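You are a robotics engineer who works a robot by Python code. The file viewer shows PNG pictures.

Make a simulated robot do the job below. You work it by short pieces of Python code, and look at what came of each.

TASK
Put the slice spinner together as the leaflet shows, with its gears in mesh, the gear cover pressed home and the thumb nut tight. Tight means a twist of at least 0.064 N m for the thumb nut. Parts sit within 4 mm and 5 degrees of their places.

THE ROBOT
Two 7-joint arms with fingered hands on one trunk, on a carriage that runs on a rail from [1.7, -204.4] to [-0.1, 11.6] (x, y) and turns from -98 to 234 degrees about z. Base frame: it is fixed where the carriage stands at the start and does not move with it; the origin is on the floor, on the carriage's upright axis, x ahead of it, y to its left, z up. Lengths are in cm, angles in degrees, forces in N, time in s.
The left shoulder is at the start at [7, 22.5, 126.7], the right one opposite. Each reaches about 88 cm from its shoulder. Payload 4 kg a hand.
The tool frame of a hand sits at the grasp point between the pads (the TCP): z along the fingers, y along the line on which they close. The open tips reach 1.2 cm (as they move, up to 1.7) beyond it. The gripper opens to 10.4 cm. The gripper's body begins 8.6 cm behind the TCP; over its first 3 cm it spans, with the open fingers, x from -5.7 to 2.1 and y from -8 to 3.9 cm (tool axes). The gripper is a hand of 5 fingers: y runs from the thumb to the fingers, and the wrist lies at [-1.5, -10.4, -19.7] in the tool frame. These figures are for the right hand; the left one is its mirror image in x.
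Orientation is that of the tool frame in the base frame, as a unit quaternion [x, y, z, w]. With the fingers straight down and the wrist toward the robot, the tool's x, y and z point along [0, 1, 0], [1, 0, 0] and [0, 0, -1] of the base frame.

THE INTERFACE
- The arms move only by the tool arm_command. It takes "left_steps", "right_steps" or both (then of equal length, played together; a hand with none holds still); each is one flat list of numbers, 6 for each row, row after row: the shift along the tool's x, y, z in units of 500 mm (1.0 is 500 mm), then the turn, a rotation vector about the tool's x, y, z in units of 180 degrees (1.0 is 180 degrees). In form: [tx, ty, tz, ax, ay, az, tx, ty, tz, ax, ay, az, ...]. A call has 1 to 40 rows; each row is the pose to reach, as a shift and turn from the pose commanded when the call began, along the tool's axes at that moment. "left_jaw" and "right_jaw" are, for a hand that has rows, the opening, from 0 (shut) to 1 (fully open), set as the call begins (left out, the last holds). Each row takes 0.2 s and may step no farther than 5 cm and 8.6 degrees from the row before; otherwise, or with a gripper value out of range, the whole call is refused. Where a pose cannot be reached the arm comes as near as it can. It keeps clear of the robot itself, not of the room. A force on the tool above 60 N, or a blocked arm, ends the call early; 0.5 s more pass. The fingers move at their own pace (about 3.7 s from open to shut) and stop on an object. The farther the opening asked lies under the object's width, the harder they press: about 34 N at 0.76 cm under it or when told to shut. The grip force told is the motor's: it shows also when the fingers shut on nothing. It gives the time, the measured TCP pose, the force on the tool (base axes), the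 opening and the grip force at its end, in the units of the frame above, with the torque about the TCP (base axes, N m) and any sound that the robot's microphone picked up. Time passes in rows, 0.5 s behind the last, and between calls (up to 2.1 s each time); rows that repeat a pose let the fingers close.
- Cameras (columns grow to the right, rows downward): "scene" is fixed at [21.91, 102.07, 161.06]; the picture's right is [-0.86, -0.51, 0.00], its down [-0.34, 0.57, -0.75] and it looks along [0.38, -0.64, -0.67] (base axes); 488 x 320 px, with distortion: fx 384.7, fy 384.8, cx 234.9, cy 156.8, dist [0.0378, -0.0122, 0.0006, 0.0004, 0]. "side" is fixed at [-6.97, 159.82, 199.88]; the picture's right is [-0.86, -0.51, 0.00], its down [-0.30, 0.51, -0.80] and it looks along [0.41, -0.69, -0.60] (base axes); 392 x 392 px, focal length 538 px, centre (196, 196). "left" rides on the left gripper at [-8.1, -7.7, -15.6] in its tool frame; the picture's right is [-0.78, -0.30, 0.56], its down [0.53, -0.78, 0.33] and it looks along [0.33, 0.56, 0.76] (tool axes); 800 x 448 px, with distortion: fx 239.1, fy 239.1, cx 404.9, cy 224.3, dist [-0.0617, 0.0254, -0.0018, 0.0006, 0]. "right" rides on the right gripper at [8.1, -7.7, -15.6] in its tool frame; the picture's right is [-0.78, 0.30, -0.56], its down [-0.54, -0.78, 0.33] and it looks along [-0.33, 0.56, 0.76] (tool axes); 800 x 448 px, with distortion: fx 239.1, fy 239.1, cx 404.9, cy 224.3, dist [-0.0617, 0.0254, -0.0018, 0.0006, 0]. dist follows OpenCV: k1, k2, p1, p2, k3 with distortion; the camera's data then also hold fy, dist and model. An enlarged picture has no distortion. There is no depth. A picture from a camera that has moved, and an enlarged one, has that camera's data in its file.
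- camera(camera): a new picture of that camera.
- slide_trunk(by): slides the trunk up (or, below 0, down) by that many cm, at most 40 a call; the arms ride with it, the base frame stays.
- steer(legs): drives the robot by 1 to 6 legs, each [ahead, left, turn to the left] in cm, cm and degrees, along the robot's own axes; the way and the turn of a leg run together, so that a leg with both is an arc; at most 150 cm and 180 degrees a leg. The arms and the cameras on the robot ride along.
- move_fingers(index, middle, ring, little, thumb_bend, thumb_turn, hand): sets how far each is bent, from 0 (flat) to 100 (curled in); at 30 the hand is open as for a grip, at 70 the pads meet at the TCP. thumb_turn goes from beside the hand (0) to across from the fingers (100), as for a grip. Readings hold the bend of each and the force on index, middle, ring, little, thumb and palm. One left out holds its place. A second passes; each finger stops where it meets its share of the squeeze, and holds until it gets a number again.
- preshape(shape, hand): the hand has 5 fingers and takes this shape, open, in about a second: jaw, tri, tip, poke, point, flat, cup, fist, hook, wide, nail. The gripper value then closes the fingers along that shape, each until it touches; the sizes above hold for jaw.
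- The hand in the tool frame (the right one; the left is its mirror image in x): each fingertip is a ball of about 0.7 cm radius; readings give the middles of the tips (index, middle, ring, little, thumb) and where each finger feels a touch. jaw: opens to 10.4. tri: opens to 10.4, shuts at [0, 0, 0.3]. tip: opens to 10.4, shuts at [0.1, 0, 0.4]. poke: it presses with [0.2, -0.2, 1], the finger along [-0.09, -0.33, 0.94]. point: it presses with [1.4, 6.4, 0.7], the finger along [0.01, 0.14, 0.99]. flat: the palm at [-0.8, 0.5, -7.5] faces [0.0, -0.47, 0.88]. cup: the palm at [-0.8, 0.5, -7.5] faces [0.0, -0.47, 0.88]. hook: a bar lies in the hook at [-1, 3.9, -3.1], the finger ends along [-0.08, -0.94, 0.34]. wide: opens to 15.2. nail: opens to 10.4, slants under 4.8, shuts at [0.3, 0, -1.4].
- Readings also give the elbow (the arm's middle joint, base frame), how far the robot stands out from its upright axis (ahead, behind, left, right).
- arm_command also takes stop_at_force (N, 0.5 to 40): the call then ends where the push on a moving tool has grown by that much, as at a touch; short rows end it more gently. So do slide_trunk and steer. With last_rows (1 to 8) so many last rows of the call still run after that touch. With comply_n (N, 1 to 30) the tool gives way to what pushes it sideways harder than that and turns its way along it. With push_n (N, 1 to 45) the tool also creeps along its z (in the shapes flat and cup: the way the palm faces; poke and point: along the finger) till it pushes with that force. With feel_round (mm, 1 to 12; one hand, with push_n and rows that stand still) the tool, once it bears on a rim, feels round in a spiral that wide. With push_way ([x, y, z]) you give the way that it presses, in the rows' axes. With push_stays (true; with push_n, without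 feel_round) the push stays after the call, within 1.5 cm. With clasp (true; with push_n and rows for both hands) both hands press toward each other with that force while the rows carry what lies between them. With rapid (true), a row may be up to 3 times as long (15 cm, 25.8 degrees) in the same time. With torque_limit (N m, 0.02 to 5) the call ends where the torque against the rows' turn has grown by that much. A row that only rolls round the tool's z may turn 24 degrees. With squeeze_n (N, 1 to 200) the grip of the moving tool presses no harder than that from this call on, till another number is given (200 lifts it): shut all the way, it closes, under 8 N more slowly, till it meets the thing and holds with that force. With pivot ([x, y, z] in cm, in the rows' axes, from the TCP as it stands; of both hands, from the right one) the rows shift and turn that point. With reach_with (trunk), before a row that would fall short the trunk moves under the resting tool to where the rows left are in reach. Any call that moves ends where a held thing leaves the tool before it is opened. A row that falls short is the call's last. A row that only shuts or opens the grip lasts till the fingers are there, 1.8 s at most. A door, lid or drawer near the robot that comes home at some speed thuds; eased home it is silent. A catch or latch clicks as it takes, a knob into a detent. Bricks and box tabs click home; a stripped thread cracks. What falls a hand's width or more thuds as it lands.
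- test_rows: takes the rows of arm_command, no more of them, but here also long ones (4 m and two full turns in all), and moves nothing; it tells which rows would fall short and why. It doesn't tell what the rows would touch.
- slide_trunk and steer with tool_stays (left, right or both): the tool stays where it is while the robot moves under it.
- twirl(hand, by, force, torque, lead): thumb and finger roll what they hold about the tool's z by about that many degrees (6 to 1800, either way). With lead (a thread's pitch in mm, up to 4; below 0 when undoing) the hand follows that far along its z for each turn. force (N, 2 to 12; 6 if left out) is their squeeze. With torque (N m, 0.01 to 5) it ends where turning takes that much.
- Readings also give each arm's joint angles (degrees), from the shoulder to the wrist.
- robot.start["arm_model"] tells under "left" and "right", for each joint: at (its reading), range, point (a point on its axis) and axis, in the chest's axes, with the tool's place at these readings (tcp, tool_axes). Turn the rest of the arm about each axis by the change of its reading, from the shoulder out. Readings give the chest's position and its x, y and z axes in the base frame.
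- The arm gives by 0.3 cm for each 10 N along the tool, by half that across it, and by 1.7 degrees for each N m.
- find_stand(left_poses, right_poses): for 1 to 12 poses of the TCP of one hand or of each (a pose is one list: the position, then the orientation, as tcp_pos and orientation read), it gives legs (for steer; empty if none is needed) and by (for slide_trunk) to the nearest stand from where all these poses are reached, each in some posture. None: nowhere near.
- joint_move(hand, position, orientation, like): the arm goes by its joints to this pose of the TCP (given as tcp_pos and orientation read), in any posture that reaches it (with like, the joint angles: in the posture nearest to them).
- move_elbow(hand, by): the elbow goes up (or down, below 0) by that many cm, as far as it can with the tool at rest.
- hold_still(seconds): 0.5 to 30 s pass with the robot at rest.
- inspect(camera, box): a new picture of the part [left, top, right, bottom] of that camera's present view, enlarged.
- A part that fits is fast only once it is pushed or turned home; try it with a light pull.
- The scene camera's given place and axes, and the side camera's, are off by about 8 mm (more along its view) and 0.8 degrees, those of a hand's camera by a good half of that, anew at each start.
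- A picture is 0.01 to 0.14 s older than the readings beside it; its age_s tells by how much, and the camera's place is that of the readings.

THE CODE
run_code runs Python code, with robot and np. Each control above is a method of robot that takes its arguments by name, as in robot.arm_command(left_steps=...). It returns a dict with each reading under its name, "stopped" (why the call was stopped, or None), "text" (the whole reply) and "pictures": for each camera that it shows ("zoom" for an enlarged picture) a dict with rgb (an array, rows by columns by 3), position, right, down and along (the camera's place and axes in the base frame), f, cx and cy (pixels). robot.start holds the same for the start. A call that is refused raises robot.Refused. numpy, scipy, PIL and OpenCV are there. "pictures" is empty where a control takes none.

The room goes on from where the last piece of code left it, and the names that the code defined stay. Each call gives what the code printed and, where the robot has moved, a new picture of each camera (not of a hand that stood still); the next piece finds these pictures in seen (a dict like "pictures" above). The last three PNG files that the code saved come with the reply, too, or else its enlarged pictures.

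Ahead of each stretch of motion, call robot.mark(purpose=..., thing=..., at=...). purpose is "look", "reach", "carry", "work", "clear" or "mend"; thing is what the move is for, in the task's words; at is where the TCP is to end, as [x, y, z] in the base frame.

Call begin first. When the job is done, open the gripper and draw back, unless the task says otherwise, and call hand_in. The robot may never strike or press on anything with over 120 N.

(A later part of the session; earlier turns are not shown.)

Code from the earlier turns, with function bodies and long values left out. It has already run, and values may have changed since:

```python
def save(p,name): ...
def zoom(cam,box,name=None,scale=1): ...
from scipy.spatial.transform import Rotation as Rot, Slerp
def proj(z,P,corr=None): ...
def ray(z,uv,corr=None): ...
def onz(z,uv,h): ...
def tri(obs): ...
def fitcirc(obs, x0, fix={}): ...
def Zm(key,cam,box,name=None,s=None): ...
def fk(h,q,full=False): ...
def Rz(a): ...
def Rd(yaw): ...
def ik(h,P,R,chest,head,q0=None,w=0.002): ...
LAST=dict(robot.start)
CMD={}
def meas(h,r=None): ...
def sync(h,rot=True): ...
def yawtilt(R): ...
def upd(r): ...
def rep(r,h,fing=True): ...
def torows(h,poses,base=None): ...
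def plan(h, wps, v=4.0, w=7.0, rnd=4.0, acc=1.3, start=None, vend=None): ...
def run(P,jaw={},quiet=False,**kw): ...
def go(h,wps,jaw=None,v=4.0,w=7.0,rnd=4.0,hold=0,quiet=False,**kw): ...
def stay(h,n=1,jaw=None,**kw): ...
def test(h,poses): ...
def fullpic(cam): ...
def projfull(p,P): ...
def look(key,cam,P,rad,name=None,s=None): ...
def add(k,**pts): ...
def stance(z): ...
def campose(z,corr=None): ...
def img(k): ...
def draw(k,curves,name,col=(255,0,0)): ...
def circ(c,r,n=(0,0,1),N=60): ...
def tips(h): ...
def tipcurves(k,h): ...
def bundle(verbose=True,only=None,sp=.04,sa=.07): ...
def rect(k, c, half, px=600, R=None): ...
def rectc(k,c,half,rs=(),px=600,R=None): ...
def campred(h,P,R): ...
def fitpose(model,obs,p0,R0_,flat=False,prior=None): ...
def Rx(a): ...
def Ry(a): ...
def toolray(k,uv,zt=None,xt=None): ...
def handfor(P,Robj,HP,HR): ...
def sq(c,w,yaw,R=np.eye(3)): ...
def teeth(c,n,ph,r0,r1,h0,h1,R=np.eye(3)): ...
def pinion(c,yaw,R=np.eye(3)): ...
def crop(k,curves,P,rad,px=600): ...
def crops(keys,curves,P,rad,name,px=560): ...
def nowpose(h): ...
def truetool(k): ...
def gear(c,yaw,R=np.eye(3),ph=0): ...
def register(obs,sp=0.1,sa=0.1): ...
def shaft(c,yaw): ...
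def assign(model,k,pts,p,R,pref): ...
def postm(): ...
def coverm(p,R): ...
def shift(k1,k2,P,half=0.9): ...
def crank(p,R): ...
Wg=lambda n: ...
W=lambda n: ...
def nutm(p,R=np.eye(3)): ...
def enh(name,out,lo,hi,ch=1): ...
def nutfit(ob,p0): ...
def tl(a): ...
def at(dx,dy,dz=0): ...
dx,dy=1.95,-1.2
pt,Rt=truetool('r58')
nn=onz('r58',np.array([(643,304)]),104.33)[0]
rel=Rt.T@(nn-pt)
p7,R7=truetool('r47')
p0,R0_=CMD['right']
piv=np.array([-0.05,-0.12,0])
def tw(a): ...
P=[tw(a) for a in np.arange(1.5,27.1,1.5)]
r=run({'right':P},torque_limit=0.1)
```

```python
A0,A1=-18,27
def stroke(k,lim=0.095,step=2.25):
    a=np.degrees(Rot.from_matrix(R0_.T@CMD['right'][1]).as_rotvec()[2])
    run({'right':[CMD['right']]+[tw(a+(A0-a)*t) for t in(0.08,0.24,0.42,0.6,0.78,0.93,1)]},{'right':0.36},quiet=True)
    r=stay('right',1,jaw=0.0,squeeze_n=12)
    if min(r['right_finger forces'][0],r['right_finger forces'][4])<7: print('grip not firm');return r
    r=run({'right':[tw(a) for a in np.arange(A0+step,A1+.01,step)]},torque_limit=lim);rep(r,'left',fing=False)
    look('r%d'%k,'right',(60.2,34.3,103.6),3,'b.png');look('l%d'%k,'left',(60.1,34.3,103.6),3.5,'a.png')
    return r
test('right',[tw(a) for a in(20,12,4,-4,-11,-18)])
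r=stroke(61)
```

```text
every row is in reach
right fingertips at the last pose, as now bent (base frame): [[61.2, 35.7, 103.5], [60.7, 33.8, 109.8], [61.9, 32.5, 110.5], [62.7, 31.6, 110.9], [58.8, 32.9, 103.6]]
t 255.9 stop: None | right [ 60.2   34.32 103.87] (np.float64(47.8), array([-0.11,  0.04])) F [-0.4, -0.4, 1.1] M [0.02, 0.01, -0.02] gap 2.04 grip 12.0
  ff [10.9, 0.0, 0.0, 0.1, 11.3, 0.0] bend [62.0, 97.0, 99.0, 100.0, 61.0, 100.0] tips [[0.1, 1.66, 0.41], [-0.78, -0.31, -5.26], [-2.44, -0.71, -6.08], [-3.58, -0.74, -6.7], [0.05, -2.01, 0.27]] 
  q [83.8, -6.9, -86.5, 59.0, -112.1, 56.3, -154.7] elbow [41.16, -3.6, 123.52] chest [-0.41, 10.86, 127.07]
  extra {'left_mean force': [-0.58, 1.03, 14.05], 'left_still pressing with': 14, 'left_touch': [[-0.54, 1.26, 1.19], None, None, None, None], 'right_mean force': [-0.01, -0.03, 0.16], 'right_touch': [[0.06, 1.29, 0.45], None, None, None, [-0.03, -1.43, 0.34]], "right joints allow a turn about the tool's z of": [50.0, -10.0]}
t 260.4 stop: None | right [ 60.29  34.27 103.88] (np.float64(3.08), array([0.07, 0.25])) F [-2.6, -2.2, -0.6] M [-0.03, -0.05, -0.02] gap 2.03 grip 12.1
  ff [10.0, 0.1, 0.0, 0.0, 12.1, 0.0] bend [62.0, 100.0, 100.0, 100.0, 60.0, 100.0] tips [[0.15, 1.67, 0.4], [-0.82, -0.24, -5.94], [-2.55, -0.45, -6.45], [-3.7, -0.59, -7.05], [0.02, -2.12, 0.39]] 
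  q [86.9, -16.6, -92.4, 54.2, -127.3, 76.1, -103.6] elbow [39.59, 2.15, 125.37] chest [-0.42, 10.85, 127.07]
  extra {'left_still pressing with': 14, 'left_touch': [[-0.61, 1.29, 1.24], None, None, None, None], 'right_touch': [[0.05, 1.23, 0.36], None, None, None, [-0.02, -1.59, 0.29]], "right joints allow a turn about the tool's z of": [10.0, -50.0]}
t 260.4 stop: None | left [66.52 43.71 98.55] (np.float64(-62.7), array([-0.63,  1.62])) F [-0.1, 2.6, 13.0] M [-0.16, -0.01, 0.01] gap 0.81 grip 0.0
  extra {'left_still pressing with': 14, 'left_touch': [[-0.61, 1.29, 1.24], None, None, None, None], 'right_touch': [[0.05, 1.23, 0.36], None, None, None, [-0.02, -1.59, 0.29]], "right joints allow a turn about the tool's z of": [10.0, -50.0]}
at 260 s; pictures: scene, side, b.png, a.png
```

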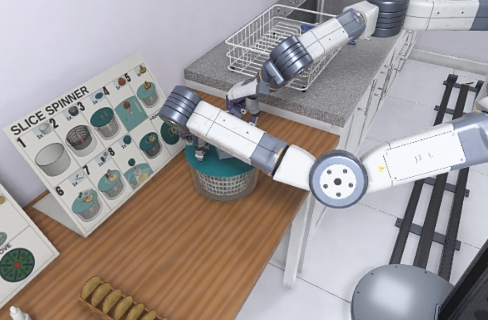

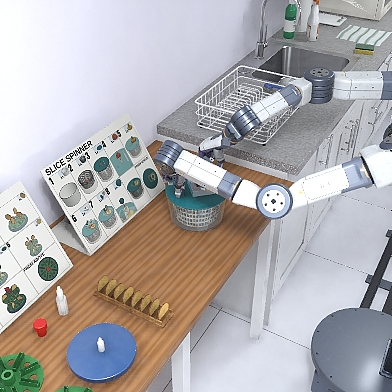

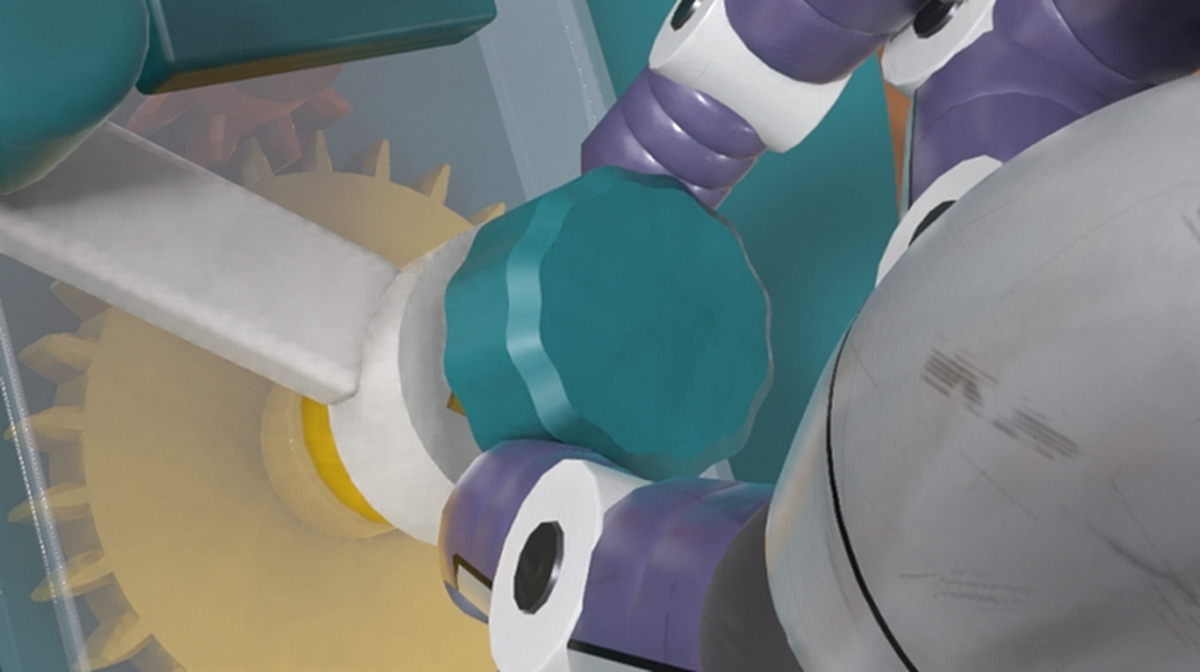

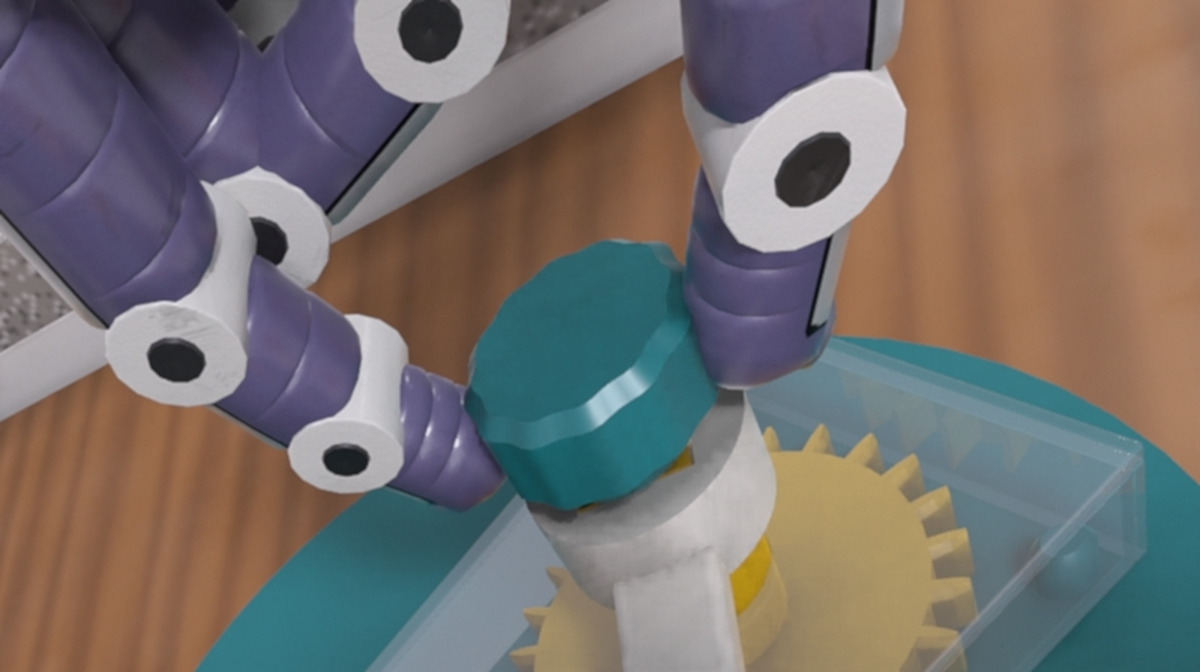

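```python
for k in (62,63):
    r=stroke(k)
    if r['stopped'] or abs(r['right_moment'][2])>0.045 or min(r['right_finger forces'][0],r['right_finger forces'][4])<7: break
print(k)
```

```text
t 264.6 stop: None | right [ 60.44  34.39 104.06] (np.float64(47.8), array([ 0.11, -0.04])) F [-0.5, -0.6, 0.0] M [0.02, -0.02, 0.0] gap 1.98 grip 12.7
  ff [11.6, 0.1, 0.0, 0.0, 12.0, 0.0] bend [62.0, 97.0, 99.0, 100.0, 61.0, 100.0] tips [[0.13, 1.62, 0.46], [-0.81, -0.33, -5.38], [-2.54, -0.72, -6.09], [-3.71, -0.9, -6.7], [0.05, -2.04, 0.3]] 
  q [85.1, -6.8, -87.7, 59.1, -110.7, 55.9, -154.4] elbow [41.27, -3.05, 123.6] chest [-0.33, 11.05, 126.56]
  extra {'left_mean force': [-0.41, 1.32, 14.13], 'left_still pressing with': 14, 'left_touch': [[-0.59, 1.36, 1.22], None, None, None, None], 'right_mean force': [0.25, -0.51, -0.23], 'right_touch': [[-0.04, 1.24, 0.31], None, None, None, [0.06, -1.54, 0.31]], "right joints allow a turn about the tool's z of": [50.0, -10.0]}
t 269.1 stop: None | right [ 60.44  34.35 104.04] (np.float64(2.92), array([ 0.17, -0.16])) F [-1.5, -3.2, 0.4] M [-0.02, 0.01, 0.0] gap 2.02 grip 11.5
  ff [10.3, 0.0, 0.0, 0.0, 12.7, 0.1] bend [62.0, 100.0, 100.0, 100.0, 62.0, 100.0] tips [[0.0, 1.66, 0.38], [-0.86, -0.21, -5.92], [-2.54, -0.51, -6.51], [-3.72, -0.55, -7.06], [-0.16, -1.95, 0.22]] 
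  q [87.0, -16.8, -92.3, 54.0, -127.3, 76.5, -103.9] elbow [39.2, 2.33, 124.7] chest [-0.3, 10.9, 126.93]
  extra {'left_still pressing with': 14, 'left_touch': [[-0.66, 1.26, 1.2], None, None, None, None], 'right_touch': [[0.0, 1.24, 0.43], None, None, None, [-0.07, -1.47, 0.34]], "right joints allow a turn about the tool's z of": [10.0, -50.0]}
t 269.1 stop: None | left [66.53 43.71 98.55] (np.float64(-62.7), array([-0.74,  1.59])) F [1.4, 1.4, 14.3] M [-0.13, -0.02, -0.03] gap 0.86 grip 0.0
  extra {'left_still pressing with': 14, 'left_touch': [[-0.66, 1.26, 1.2], None, None, None, None], 'right_touch': [[0.0, 1.24, 0.43], None, None, None, [-0.07, -1.47, 0.34]], "right joints allow a turn about the tool's z of": [10.0, -50.0]}
t 273.6 stop: None | right [ 60.24  34.43 104.05] (np.float64(47.8), array([-0.08, -0.21])) F [-0.1, -1.5, 0.1] M [0.02, -0.01, 0.0] gap 2.11 grip 12.0
  ff [10.5, 0.0, 0.0, 0.1, 11.4, 0.0] bend [62.0, 97.0, 99.0, 100.0, 61.0, 100.0] tips [[0.04, 1.76, 0.44], [-0.8, -0.41, -5.33], [-2.41, -0.72, -6.11], [-3.62, -0.75, -6.72], [-0.09, -2.0, 0.38]] 
  q [84.9, -6.9, -88.0, 59.0, -110.8, 55.7, -154.3] elbow [41.18, -3.02, 124.04] chest [-0.29, 10.91, 126.93]
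  extra {'left_mean force': [-0.55, 1.47, 14.17], 'left_still pressing with': 14, 'left_touch': [[-0.62, 1.31, 1.19], [1.27, 0.99, 1.12], None, None, None], 'right_mean force': [-0.27, -0.33, 0.0], 'right_touch': [[0.28, 1.23, 0.42], None, None, None, [-0.06, -1.55, 0.36]], "right joints allow a turn about the tool's z of": [50.0, -10.0]}
t 278.2 stop: None | right [ 60.23  34.34 103.91] (np.float64(3.24), array([0.16, 0.  ])) F [-0.5, -0.5, -0.3] M [0.02, 0.01, 0.08] gap 2.01 grip 12.3
  ff [10.7, 0.0, 0.0, 0.1, 11.6, 0.0] bend [62.0, 100.0, 100.0, 100.0, 61.0, 100.0] tips [[0.03, 1.61, 0.37], [-0.81, -0.37, -5.77], [-2.53, -0.38, -6.56], [-3.71, -0.62, -7.1], [-0.09, -2.0, 0.38]] 
  q [87.5, -16.4, -92.8, 54.6, -126.5, 76.1, -103.7] elbow [39.4, 2.02, 125.32] chest [-0.34, 11.0, 126.75]
  extra {'left_still pressing with': 14, 'left_touch': [[-0.64, 1.32, 1.17], None, None, None, None], 'right_touch': [[0.06, 1.22, 0.41], None, None, None, [0.05, -1.43, 0.28]], "right joints allow a turn about the tool's z of": [10.0, -50.0]}
t 278.2 stop: None | left [66.54 43.71 98.58] (np.float64(-62.7), array([-0.74,  1.59])) F [-0.9, 1.2, 13.5] M [-0.21, -0.03, 0.02] gap 0.93 grip 0.1
  extra {'left_still pressing with': 14, 'left_touch': [[-0.64, 1.32, 1.17], None, None, None, None], 'right_touch': [[0.06, 1.22, 0.41], None, None, None, [0.05, -1.43, 0.28]], "right joints allow a turn about the tool's z of": [10.0, -50.0]}
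63
at 278 s; pictures: scene, side, b.png, a.png
```

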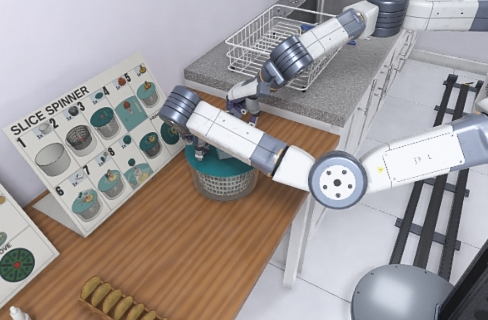

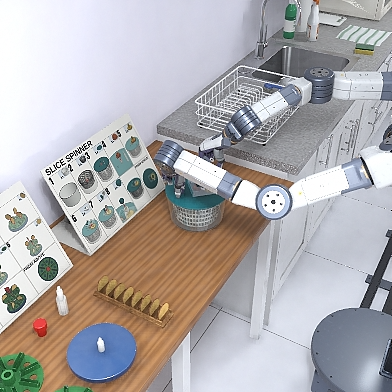

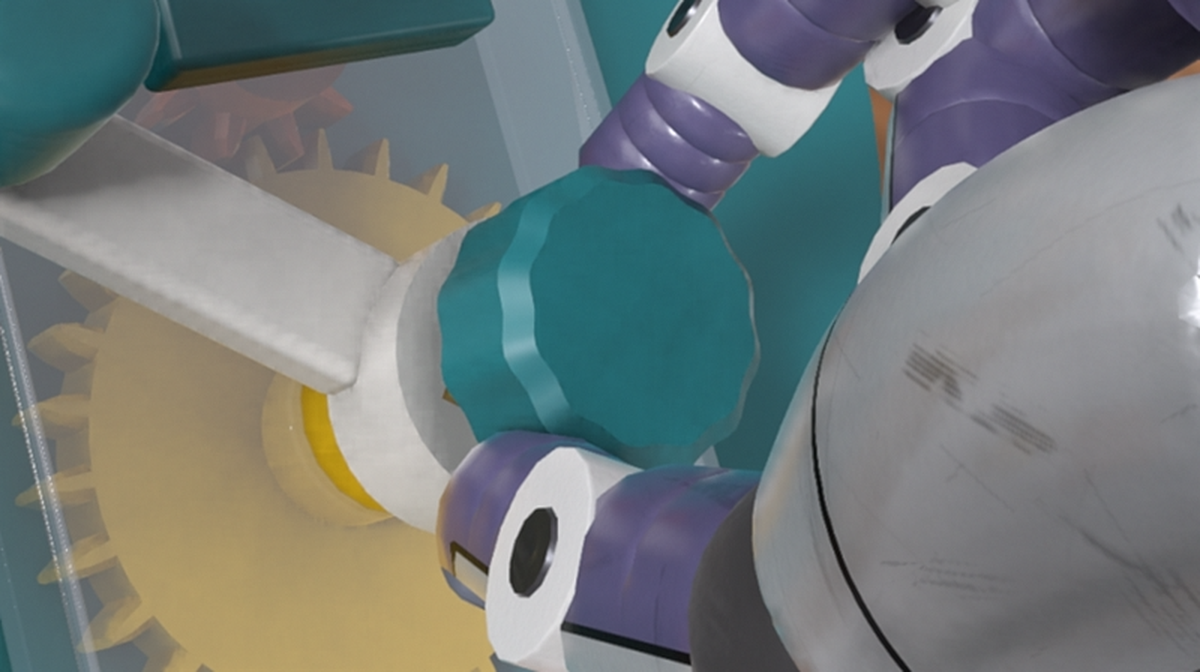

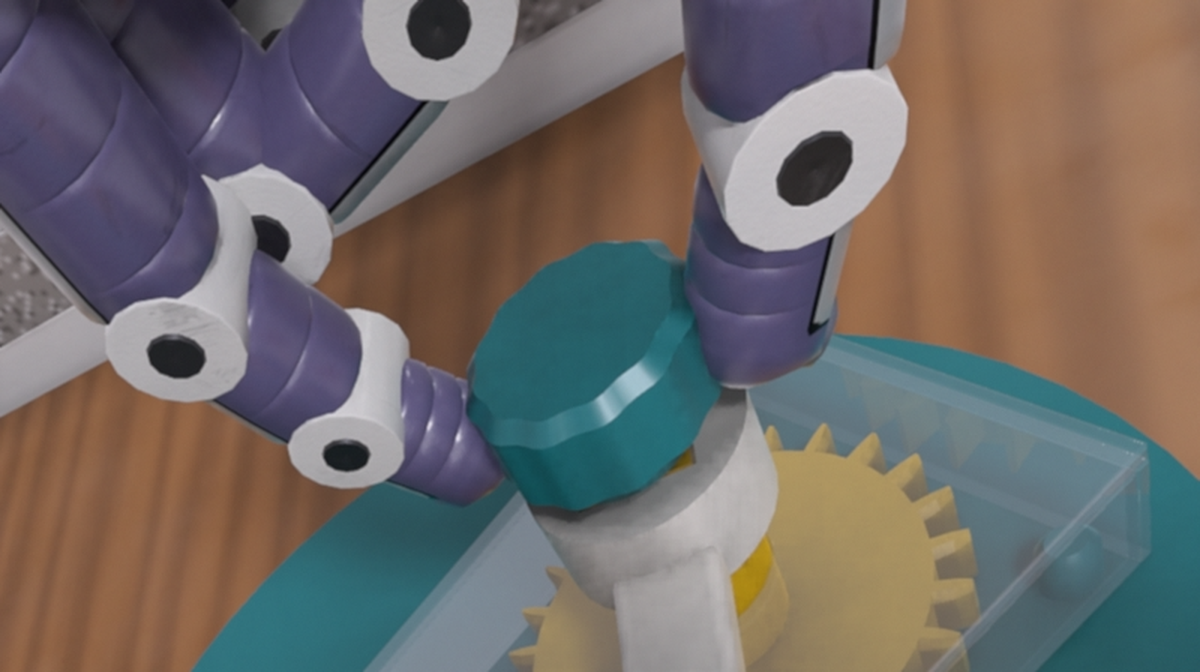

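```python
def mz(n=12):
    M=[];F=[]
    for i in range(n):
        q=robot.camera(camera='side')
        if 'right_moment' not in q: print(q['text'][:300]);return
        M.append(q['right_moment']);F.append(q['right_ft_force'])
    print(q.get('time_s'),np.array(M)[:,2],'mean M',np.mean(M,0).round(3),'%.3f'%np.mean(M,0)[2],'F',np.mean(F,0))
mz()
```

```text
taken
at 278 s; pictures: none, as the robot has not moved
```

```python
P=[tw(a) for a in np.arange(28,33.1,1.0)]
test('right',P)
r=run({'right':P},torque_limit=0.035);rep(r,'left',fing=False)
look('r64','right',(60.2,34.3,103.6),3,'b.png');look('l64','left',(60.1,34.3,103.6),3.5,'a.png')
```

```text
every row is in reach
right fingertips at the last pose, as now bent (base frame): [[61.9, 34.3, 103.5], [60.0, 33.6, 109.7], [59.8, 31.9, 110.4], [59.5, 30.7, 111.0], [58.3, 34.5, 103.6]]
t 279.8 stop: None | right [ 60.24  34.37 103.91] (np.float64(-2.75), array([0.08, 0.08])) F [-0.1, 0.2, 0.1] M [0.01, 0.01, 0.09] gap 2.0 grip 12.1
  ff [10.5, 0.0, 0.1, 0.1, 12.0, 0.0] bend [62.0, 100.0, 100.0, 100.0, 61.0, 100.0] tips [[0.03, 1.61, 0.37], [-0.81, -0.37, -5.77], [-2.53, -0.38, -6.56], [-3.71, -0.62, -7.1], [-0.09, -2.0, 0.38]] 
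  q [87.6, -18.8, -93.1, 51.6, -126.8, 79.1, -99.1] elbow [39.36, 3.65, 125.4] chest [-0.34, 11.01, 126.75]
  extra {'left_still pressing with': 14, 'left_touch': [[-0.55, 1.33, 1.26], None, None, None, None], 'right_touch': [[-0.04, 1.2, 0.4], None, None, None, [-0.01, -1.46, 0.39]], "right joints allow a turn about the tool's z of": [0.0, -60.0]}
t 279.8 stop: None | left [66.54 43.73 98.56] (np.float64(-62.7), array([-0.74,  1.59])) F [0.5, 1.1, 14.6] M [-0.18, 0.0, 0.03] gap 0.94 grip 0.0
  extra {'left_still pressing with': 14, 'left_touch': [[-0.55, 1.33, 1.26], None, None, None, None], 'right_touch': [[-0.04, 1.2, 0.4], None, None, None, [-0.01, -1.46, 0.39]], "right joints allow a turn about the tool's z of": [0.0, -60.0]}
at 280 s; pictures: scene, right, side, b.png, a.png
```

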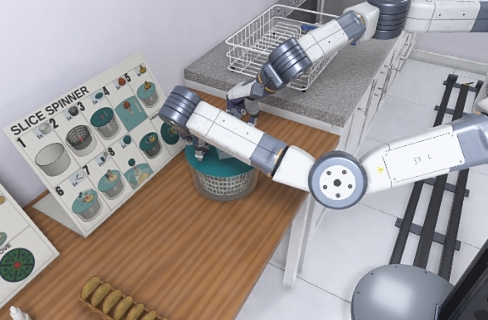

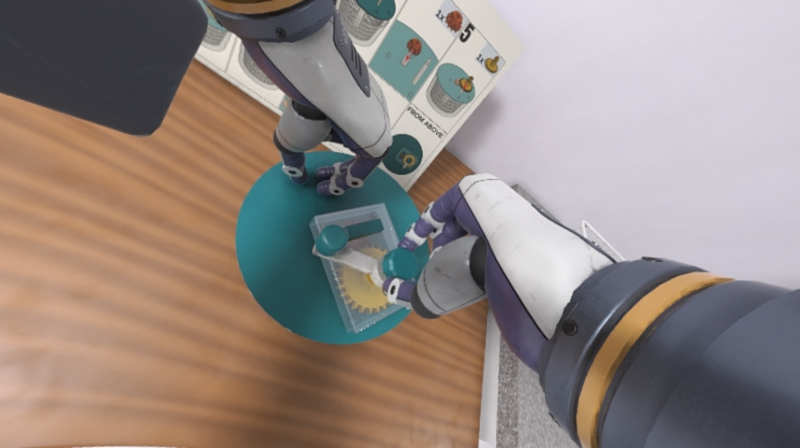

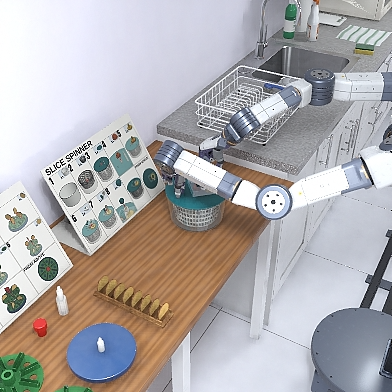

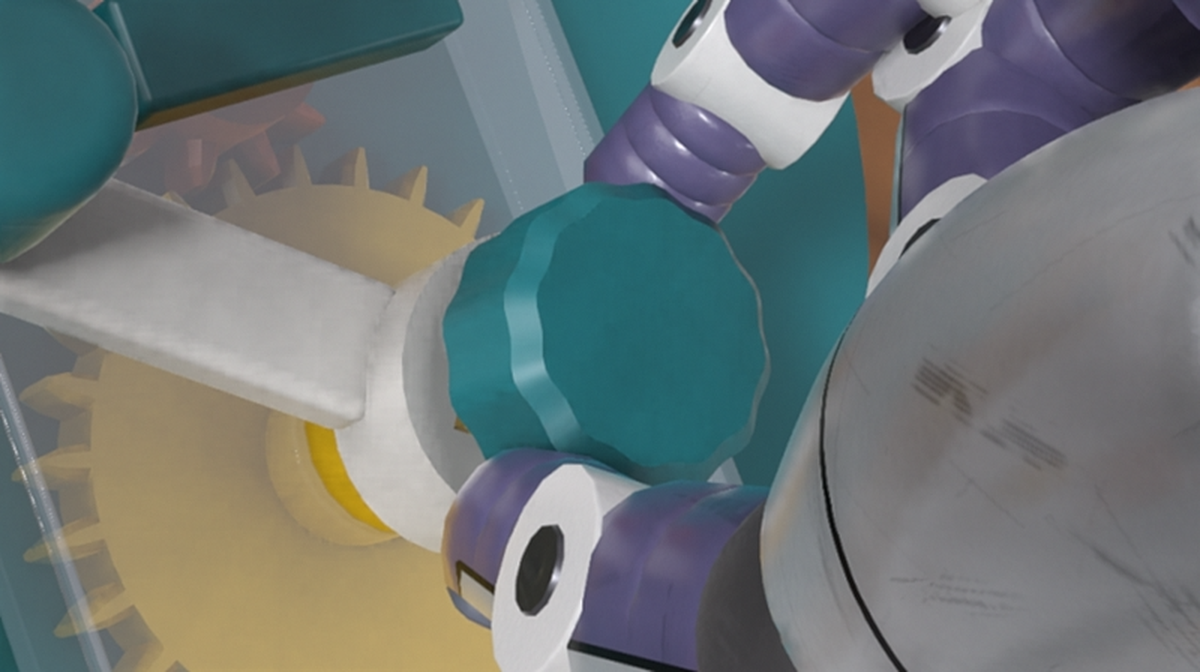

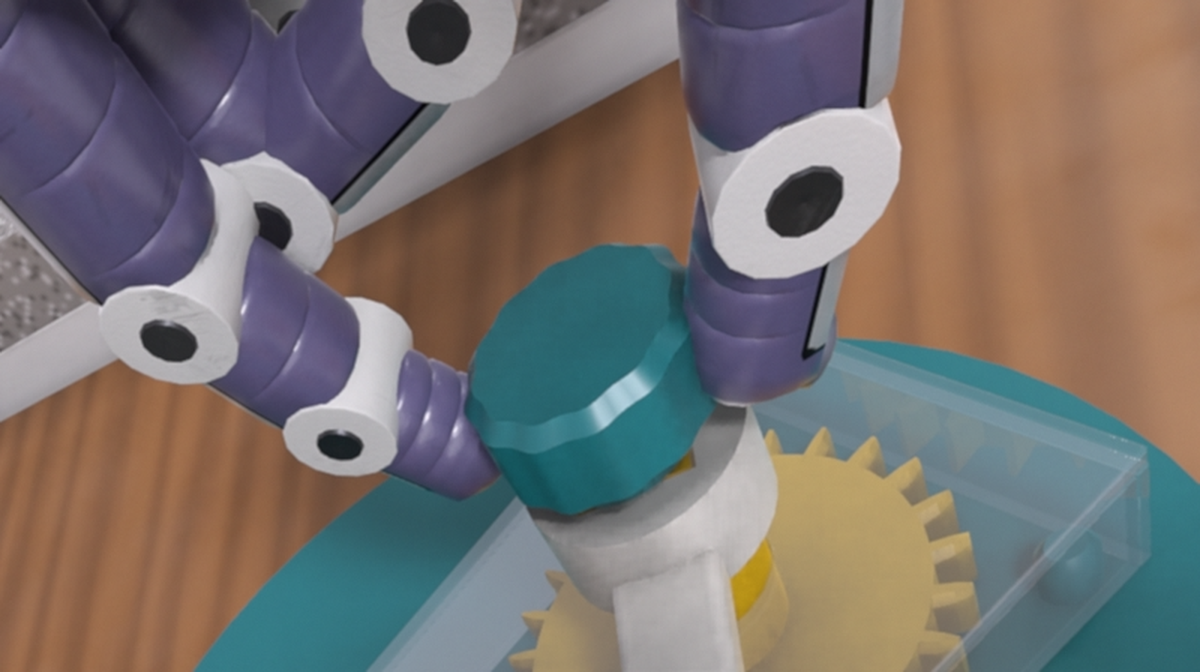

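```python
for i in range(3):
    r=upd(robot.hold_still(seconds=0.5));print(r['time_s'],r['right_moment'],r['right_mean force'],r['left_mean force'],r['left_moment'],{k:v for k,v in r.items() if 'sound' in k or 'heard' in k})
```

```text
280.3 [0.01, 0.03, 0.08] [-1.66, -0.12, 0.01] [0.19, 1.72, 13.69] [-0.18, -0.02, -0.02] {}
280.8 [-0.04, -0.01, 0.11] [-1.23, 0.04, -0.1] [-0.33, 0.41, 13.96] [-0.23, 0.0, -0.03] {}
281.3 [-0.02, 0.02, 0.1] [-1.44, -0.07, -0.08] [0.78, 1.28, 13.47] [-0.16, -0.04, -0.01] {}
at 281 s; pictures: scene, side
```

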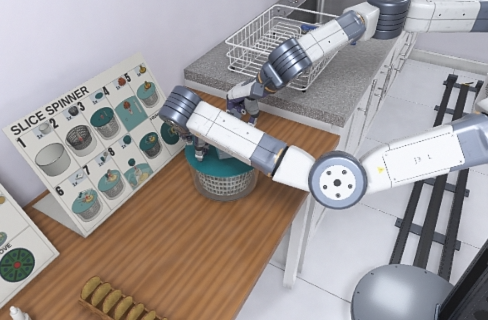

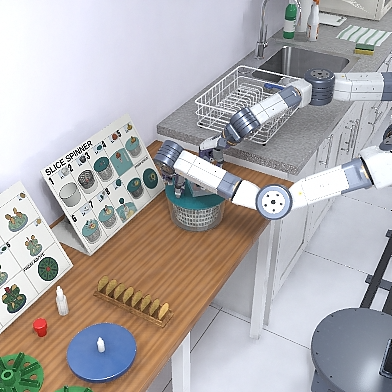

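```python
sync('left',rot=False)
pR,RR=CMD['right'];pL,RL=CMD['left']
PR=plan('right',[(pR+[0,0,6],Rd(2)),((45,8,113),Rd(20))],v=3.0,rnd=3,acc=0.8)
PL=plan('left',[(pL+[0,0.5,5],RL),((63,51,108),Rd(-50)),((45,50,109),Rd(-28))],v=3.0,rnd=3,acc=0.8)
test('right',PR);test('left',PL);print(len(PR),len(PL))
robot.mark(purpose='clear',thing='thumb nut',at=[45,8,113])
r=stay('right',1,jaw=0.45)
if max(r['right_finger forces'])<1:
    robot.mark(purpose='clear',thing='slice spinner',at=[45,8,113])
    r=run({'right':PR,'left':PL})
look('s65','scene',(62.5,37,95),15,'a.png');look('l65','left',(62.5,37,97),10,'b.png');look('r65','right',(62.5,37,97),10,'c.png')
```

```text
every row is in reach
right fingertips at the last pose, as now bent (base frame): [[46.4, 8.5, 112.6], [44.9, 7.1, 118.8], [45.4, 5.5, 119.5], [45.6, 4.3, 120.1], [43.0, 7.3, 112.7]]
every row is in reach
left fingertips at the last pose, as now bent (base frame): [[45.5, 48.8, 107.7], [46.3, 50.3, 107.7], [45.5, 52.7, 113.6], [45.9, 53.7, 114.3], [43.9, 50.7, 107.8]]
17 15
t 282.9 stop: None | right [ 60.34  34.4  103.85] (np.float64(-3.0), array([ 0.16, -0.17])) F [0.1, 0.2, 0.4] M [0.0, 0.02, -0.01] gap 4.7 grip 0.0
  ff [0.1, 0.1, 0.0, 0.1, 0.0, 0.1] bend [52.0, 93.0, 96.0, 97.0, 52.0, 100.0] tips [[0.02, 2.94, 0.43], [-0.82, -0.37, -4.8], [-2.52, -0.62, -5.62], [-3.64, -0.78, -6.35], [-0.04, -3.22, 0.24]] 
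  q [87.7, -18.8, -93.1, 51.4, -126.8, 79.2, -99.1] elbow [39.36, 3.65, 125.4] chest [-0.34, 10.99, 126.75]
  extra {'left_mean force': [0.27, 0.9, 14.16], 'left_still pressing with': 14, 'left_touch': [[-0.61, 1.3, 1.28], [1.22, 0.96, 1.16], None, None, None], 'right_mean force': [-0.62, -0.13, -0.4], "right joints allow a turn about the tool's z of": [0.0, -60.0]}
t 287.4 stop: None | right [ 44.89   7.91 113.  ] (np.float64(19.54), array([-0.19,  0.13])) F [-0.1, 0.0, -0.4] M [0.0, 0.03, 0.0] gap 4.7 grip 0.1
  ff [0.1, 0.0, 0.0, 0.0, 0.0, 0.0] bend [52.0, 93.0, 95.0, 96.0, 52.0, 100.0] tips [[0.02, 2.94, 0.43], [-0.81, -0.37, -4.65], [-2.52, -0.73, -5.49], [-3.62, -0.8, -6.1], [-0.04, -3.22, 0.24]] 
  q [95.0, 38.0, -82.9, 130.3, -116.2, 85.9, -104.0] elbow [36.94, -28.87, 129.45] chest [0.0, 11.0, 126.77]
  extra {"left joints allow a turn about the tool's z of": [170.0, -80.0], "right joints allow a turn about the tool's z of": [310.0, -50.0]}
t 287.4 stop: None | left [ 44.97  50.09 108.24] (np.float64(-27.9), array([-0.14, -0.22])) F [-0.1, 0.6, -0.2] M [0.02, -0.02, -0.01] gap 0.96 grip 0.1
  ff [0.0, 0.0, 0.0, 0.0, 0.0, 0.1] bend [66.0, 67.0, 95.0, 96.0, 66.0, 100.0] tips [[-0.81, 1.16, 0.41], [0.77, 1.09, 0.41], [2.43, -0.69, -5.58], [3.57, -0.77, -6.2], [-0.04, -1.21, 0.25]] 
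  q [15.9, 54.8, 10.6, 116.5, 73.4, -91.8, -8.4] elbow [11.81, 62.21, 108.79] chest [0.0, 11.0, 126.77]
  extra {"left joints allow a turn about the tool's z of": [170.0, -80.0], "right joints allow a turn about the tool's z of": [310.0, -50.0]}
at 287 s; pictures: scene, right, left, side, a.png, b.png, c.png
```

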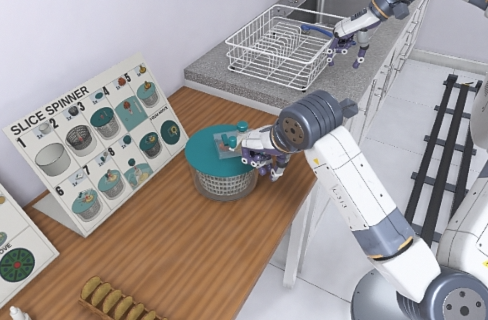

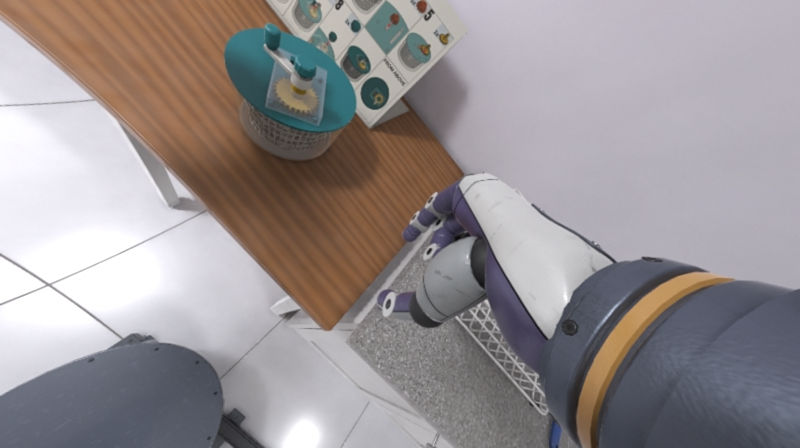

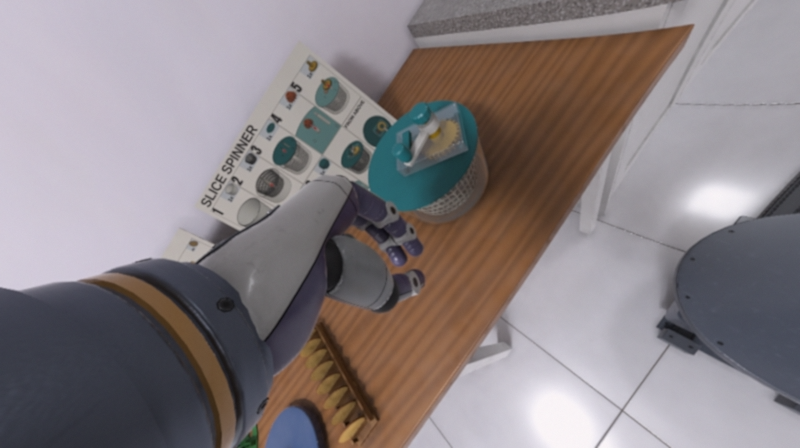

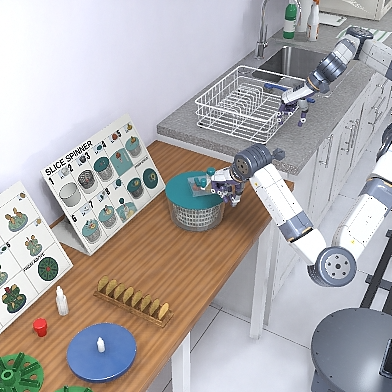

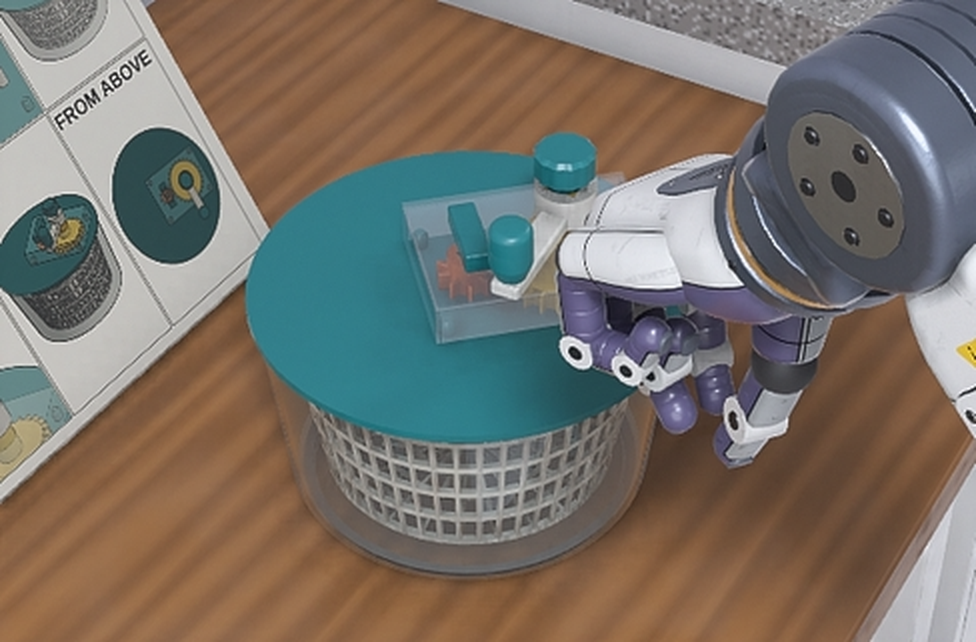

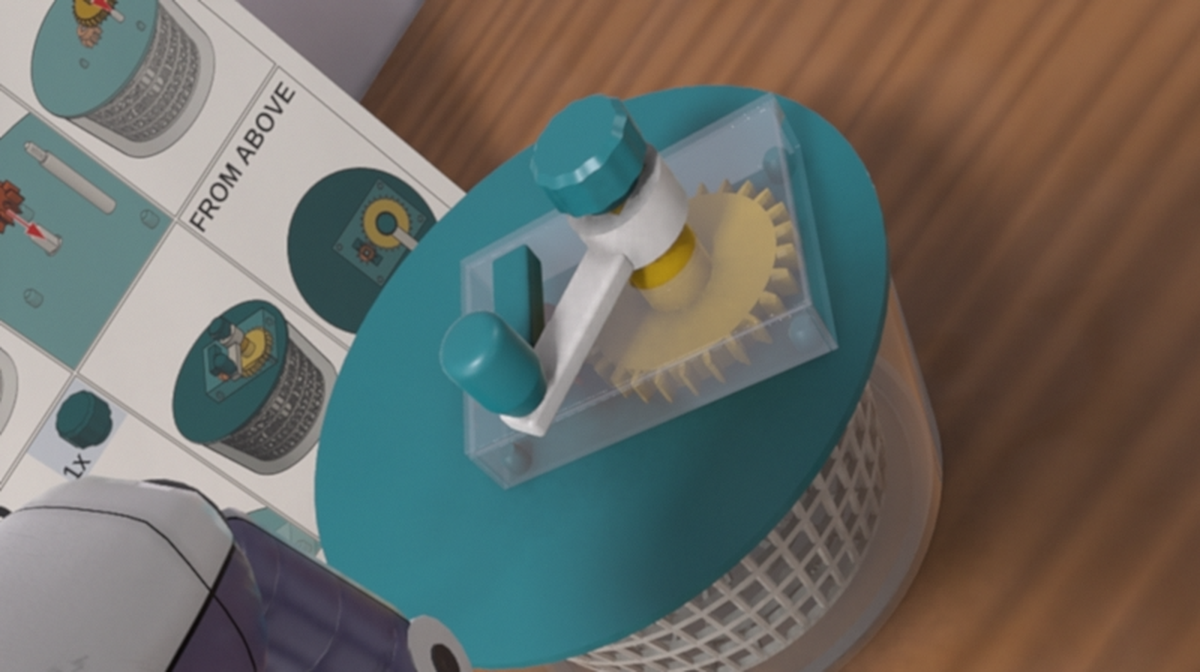

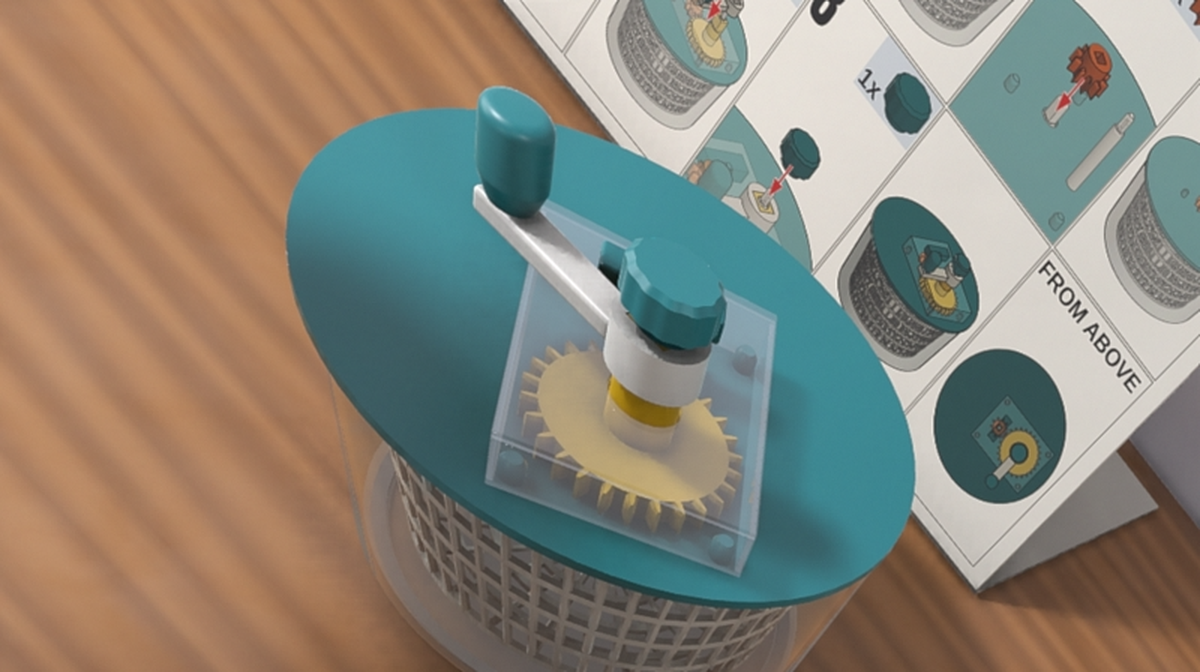

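```python
sync('left',rot=False)
PL=plan('left',[((39,48,108.3),Rd(-20))],v=2.0,acc=0.8);test('left',PL)
robot.mark(purpose='clear',thing='slice spinner',at=[39,48,108.3])
run({'left':PL},{'left':0.6},quiet=True);print(meas('left')[0],LAST['left_finger_gap'],LAST['stopped'])
lid=fitcirc({'s65':[(247,297),(300,196),(440,151),(300,385),(470,438),(600,408)],'r65':[(287,225),(330,142),(430,109),(760,237),(914,470),(760,601),(520,527),(360,395)],'l65':[(316,485),(380,290),(720,85),(860,160),(884,270),(770,525),(500,665)]},[63.2,37.6,97.3,10.2]);print('lid',lid)
print('bowl base',fitcirc({'s65':[(310,505),(380,560),(470,577),(560,562),(630,505)]},[63.2,37.6,85.9,8.4],fix={2:85.9}))
print('nut top',tri({'s65':(565,149),'r65':(675,271),'l65':(577,134)}))
look('s66','scene',(62,36.3,100),7,'a.png');look('r66','right',(61,35,100),5.5,'b.png');look('d66','side',(66,70,88),52,'c.png')
```

```text
every row is in reach
left fingertips at the last pose, as now bent (base frame): [[39.8, 46.8, 107.8], [40.3, 48.4, 107.8], [39.2, 50.6, 113.7], [39.4, 51.7, 114.4], [37.8, 48.4, 107.9]]
[ 38.9   48.03 108.29] 6.22 None
lid (array([63.46, 37.47, 97.33, 10.26]), np.float64(0.385))
bowl base (array([63.78, 36.82, 85.9 ,  8.81]), np.float64(0.1))
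nut top [ 60.08  34.35 104.32]
at 289 s; pictures: scene, left, side, a.png, b.png, c.png
```

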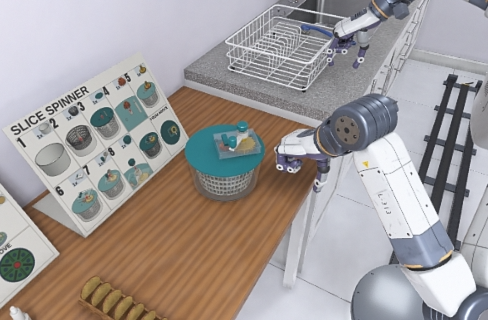

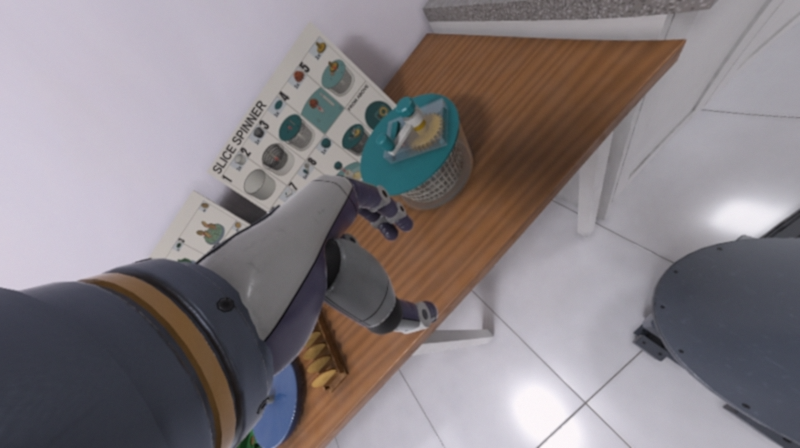

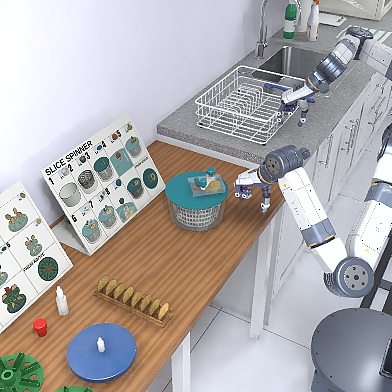

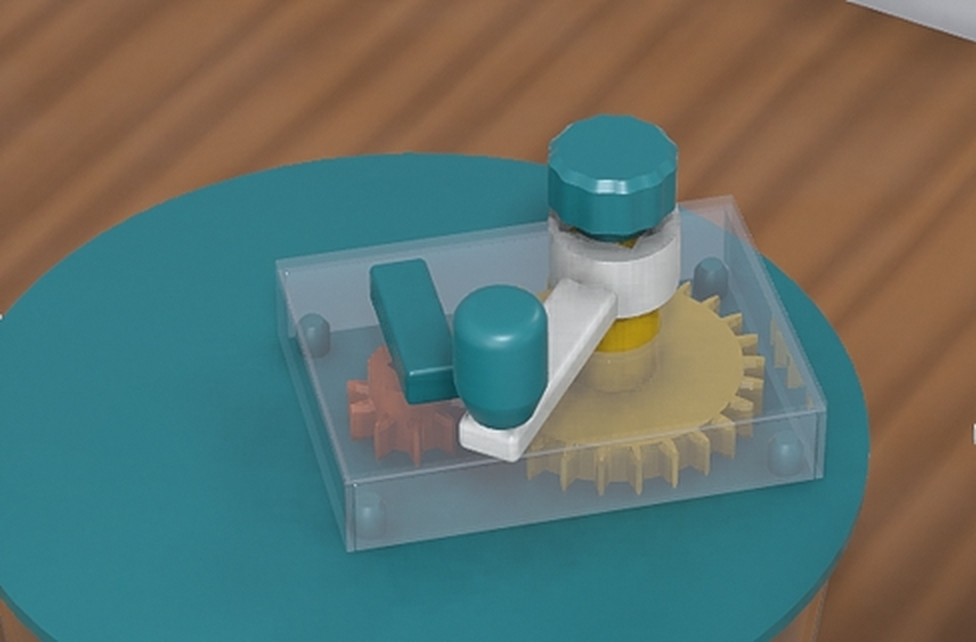

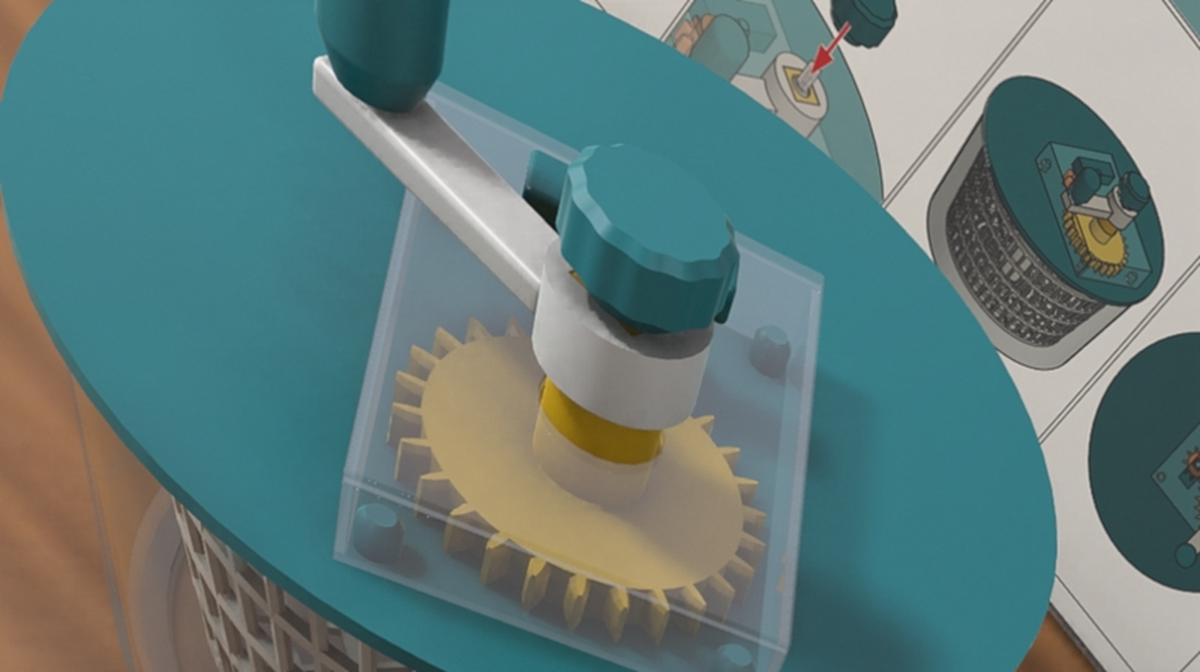

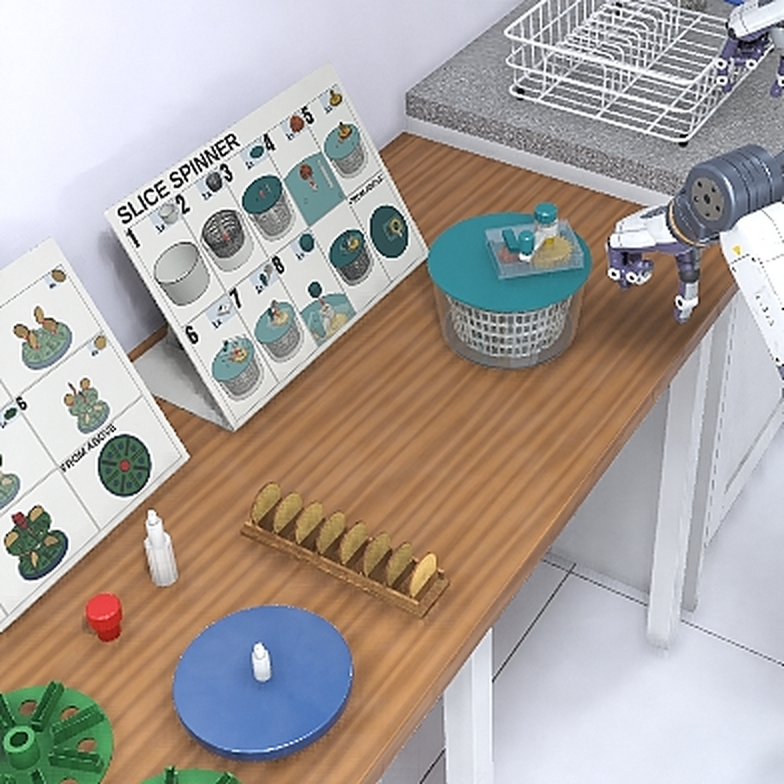

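```python
c0=np.array([63.4,37.5])
look('s67','scene',(*c0,94),14,'a.png');look('r67','right',(*c0,94),14,'a.png');look('l67','left',(*c0,94),14,'a.png')
crops(['s67','r67','l67'],[circ(np.r_[c0,97.3],10.2),circ(np.r_[c0,85.95],8.15)],(*c0,94),13.5,'a.png',px=620)
```

```text
at 289 s; pictures: a.png
```

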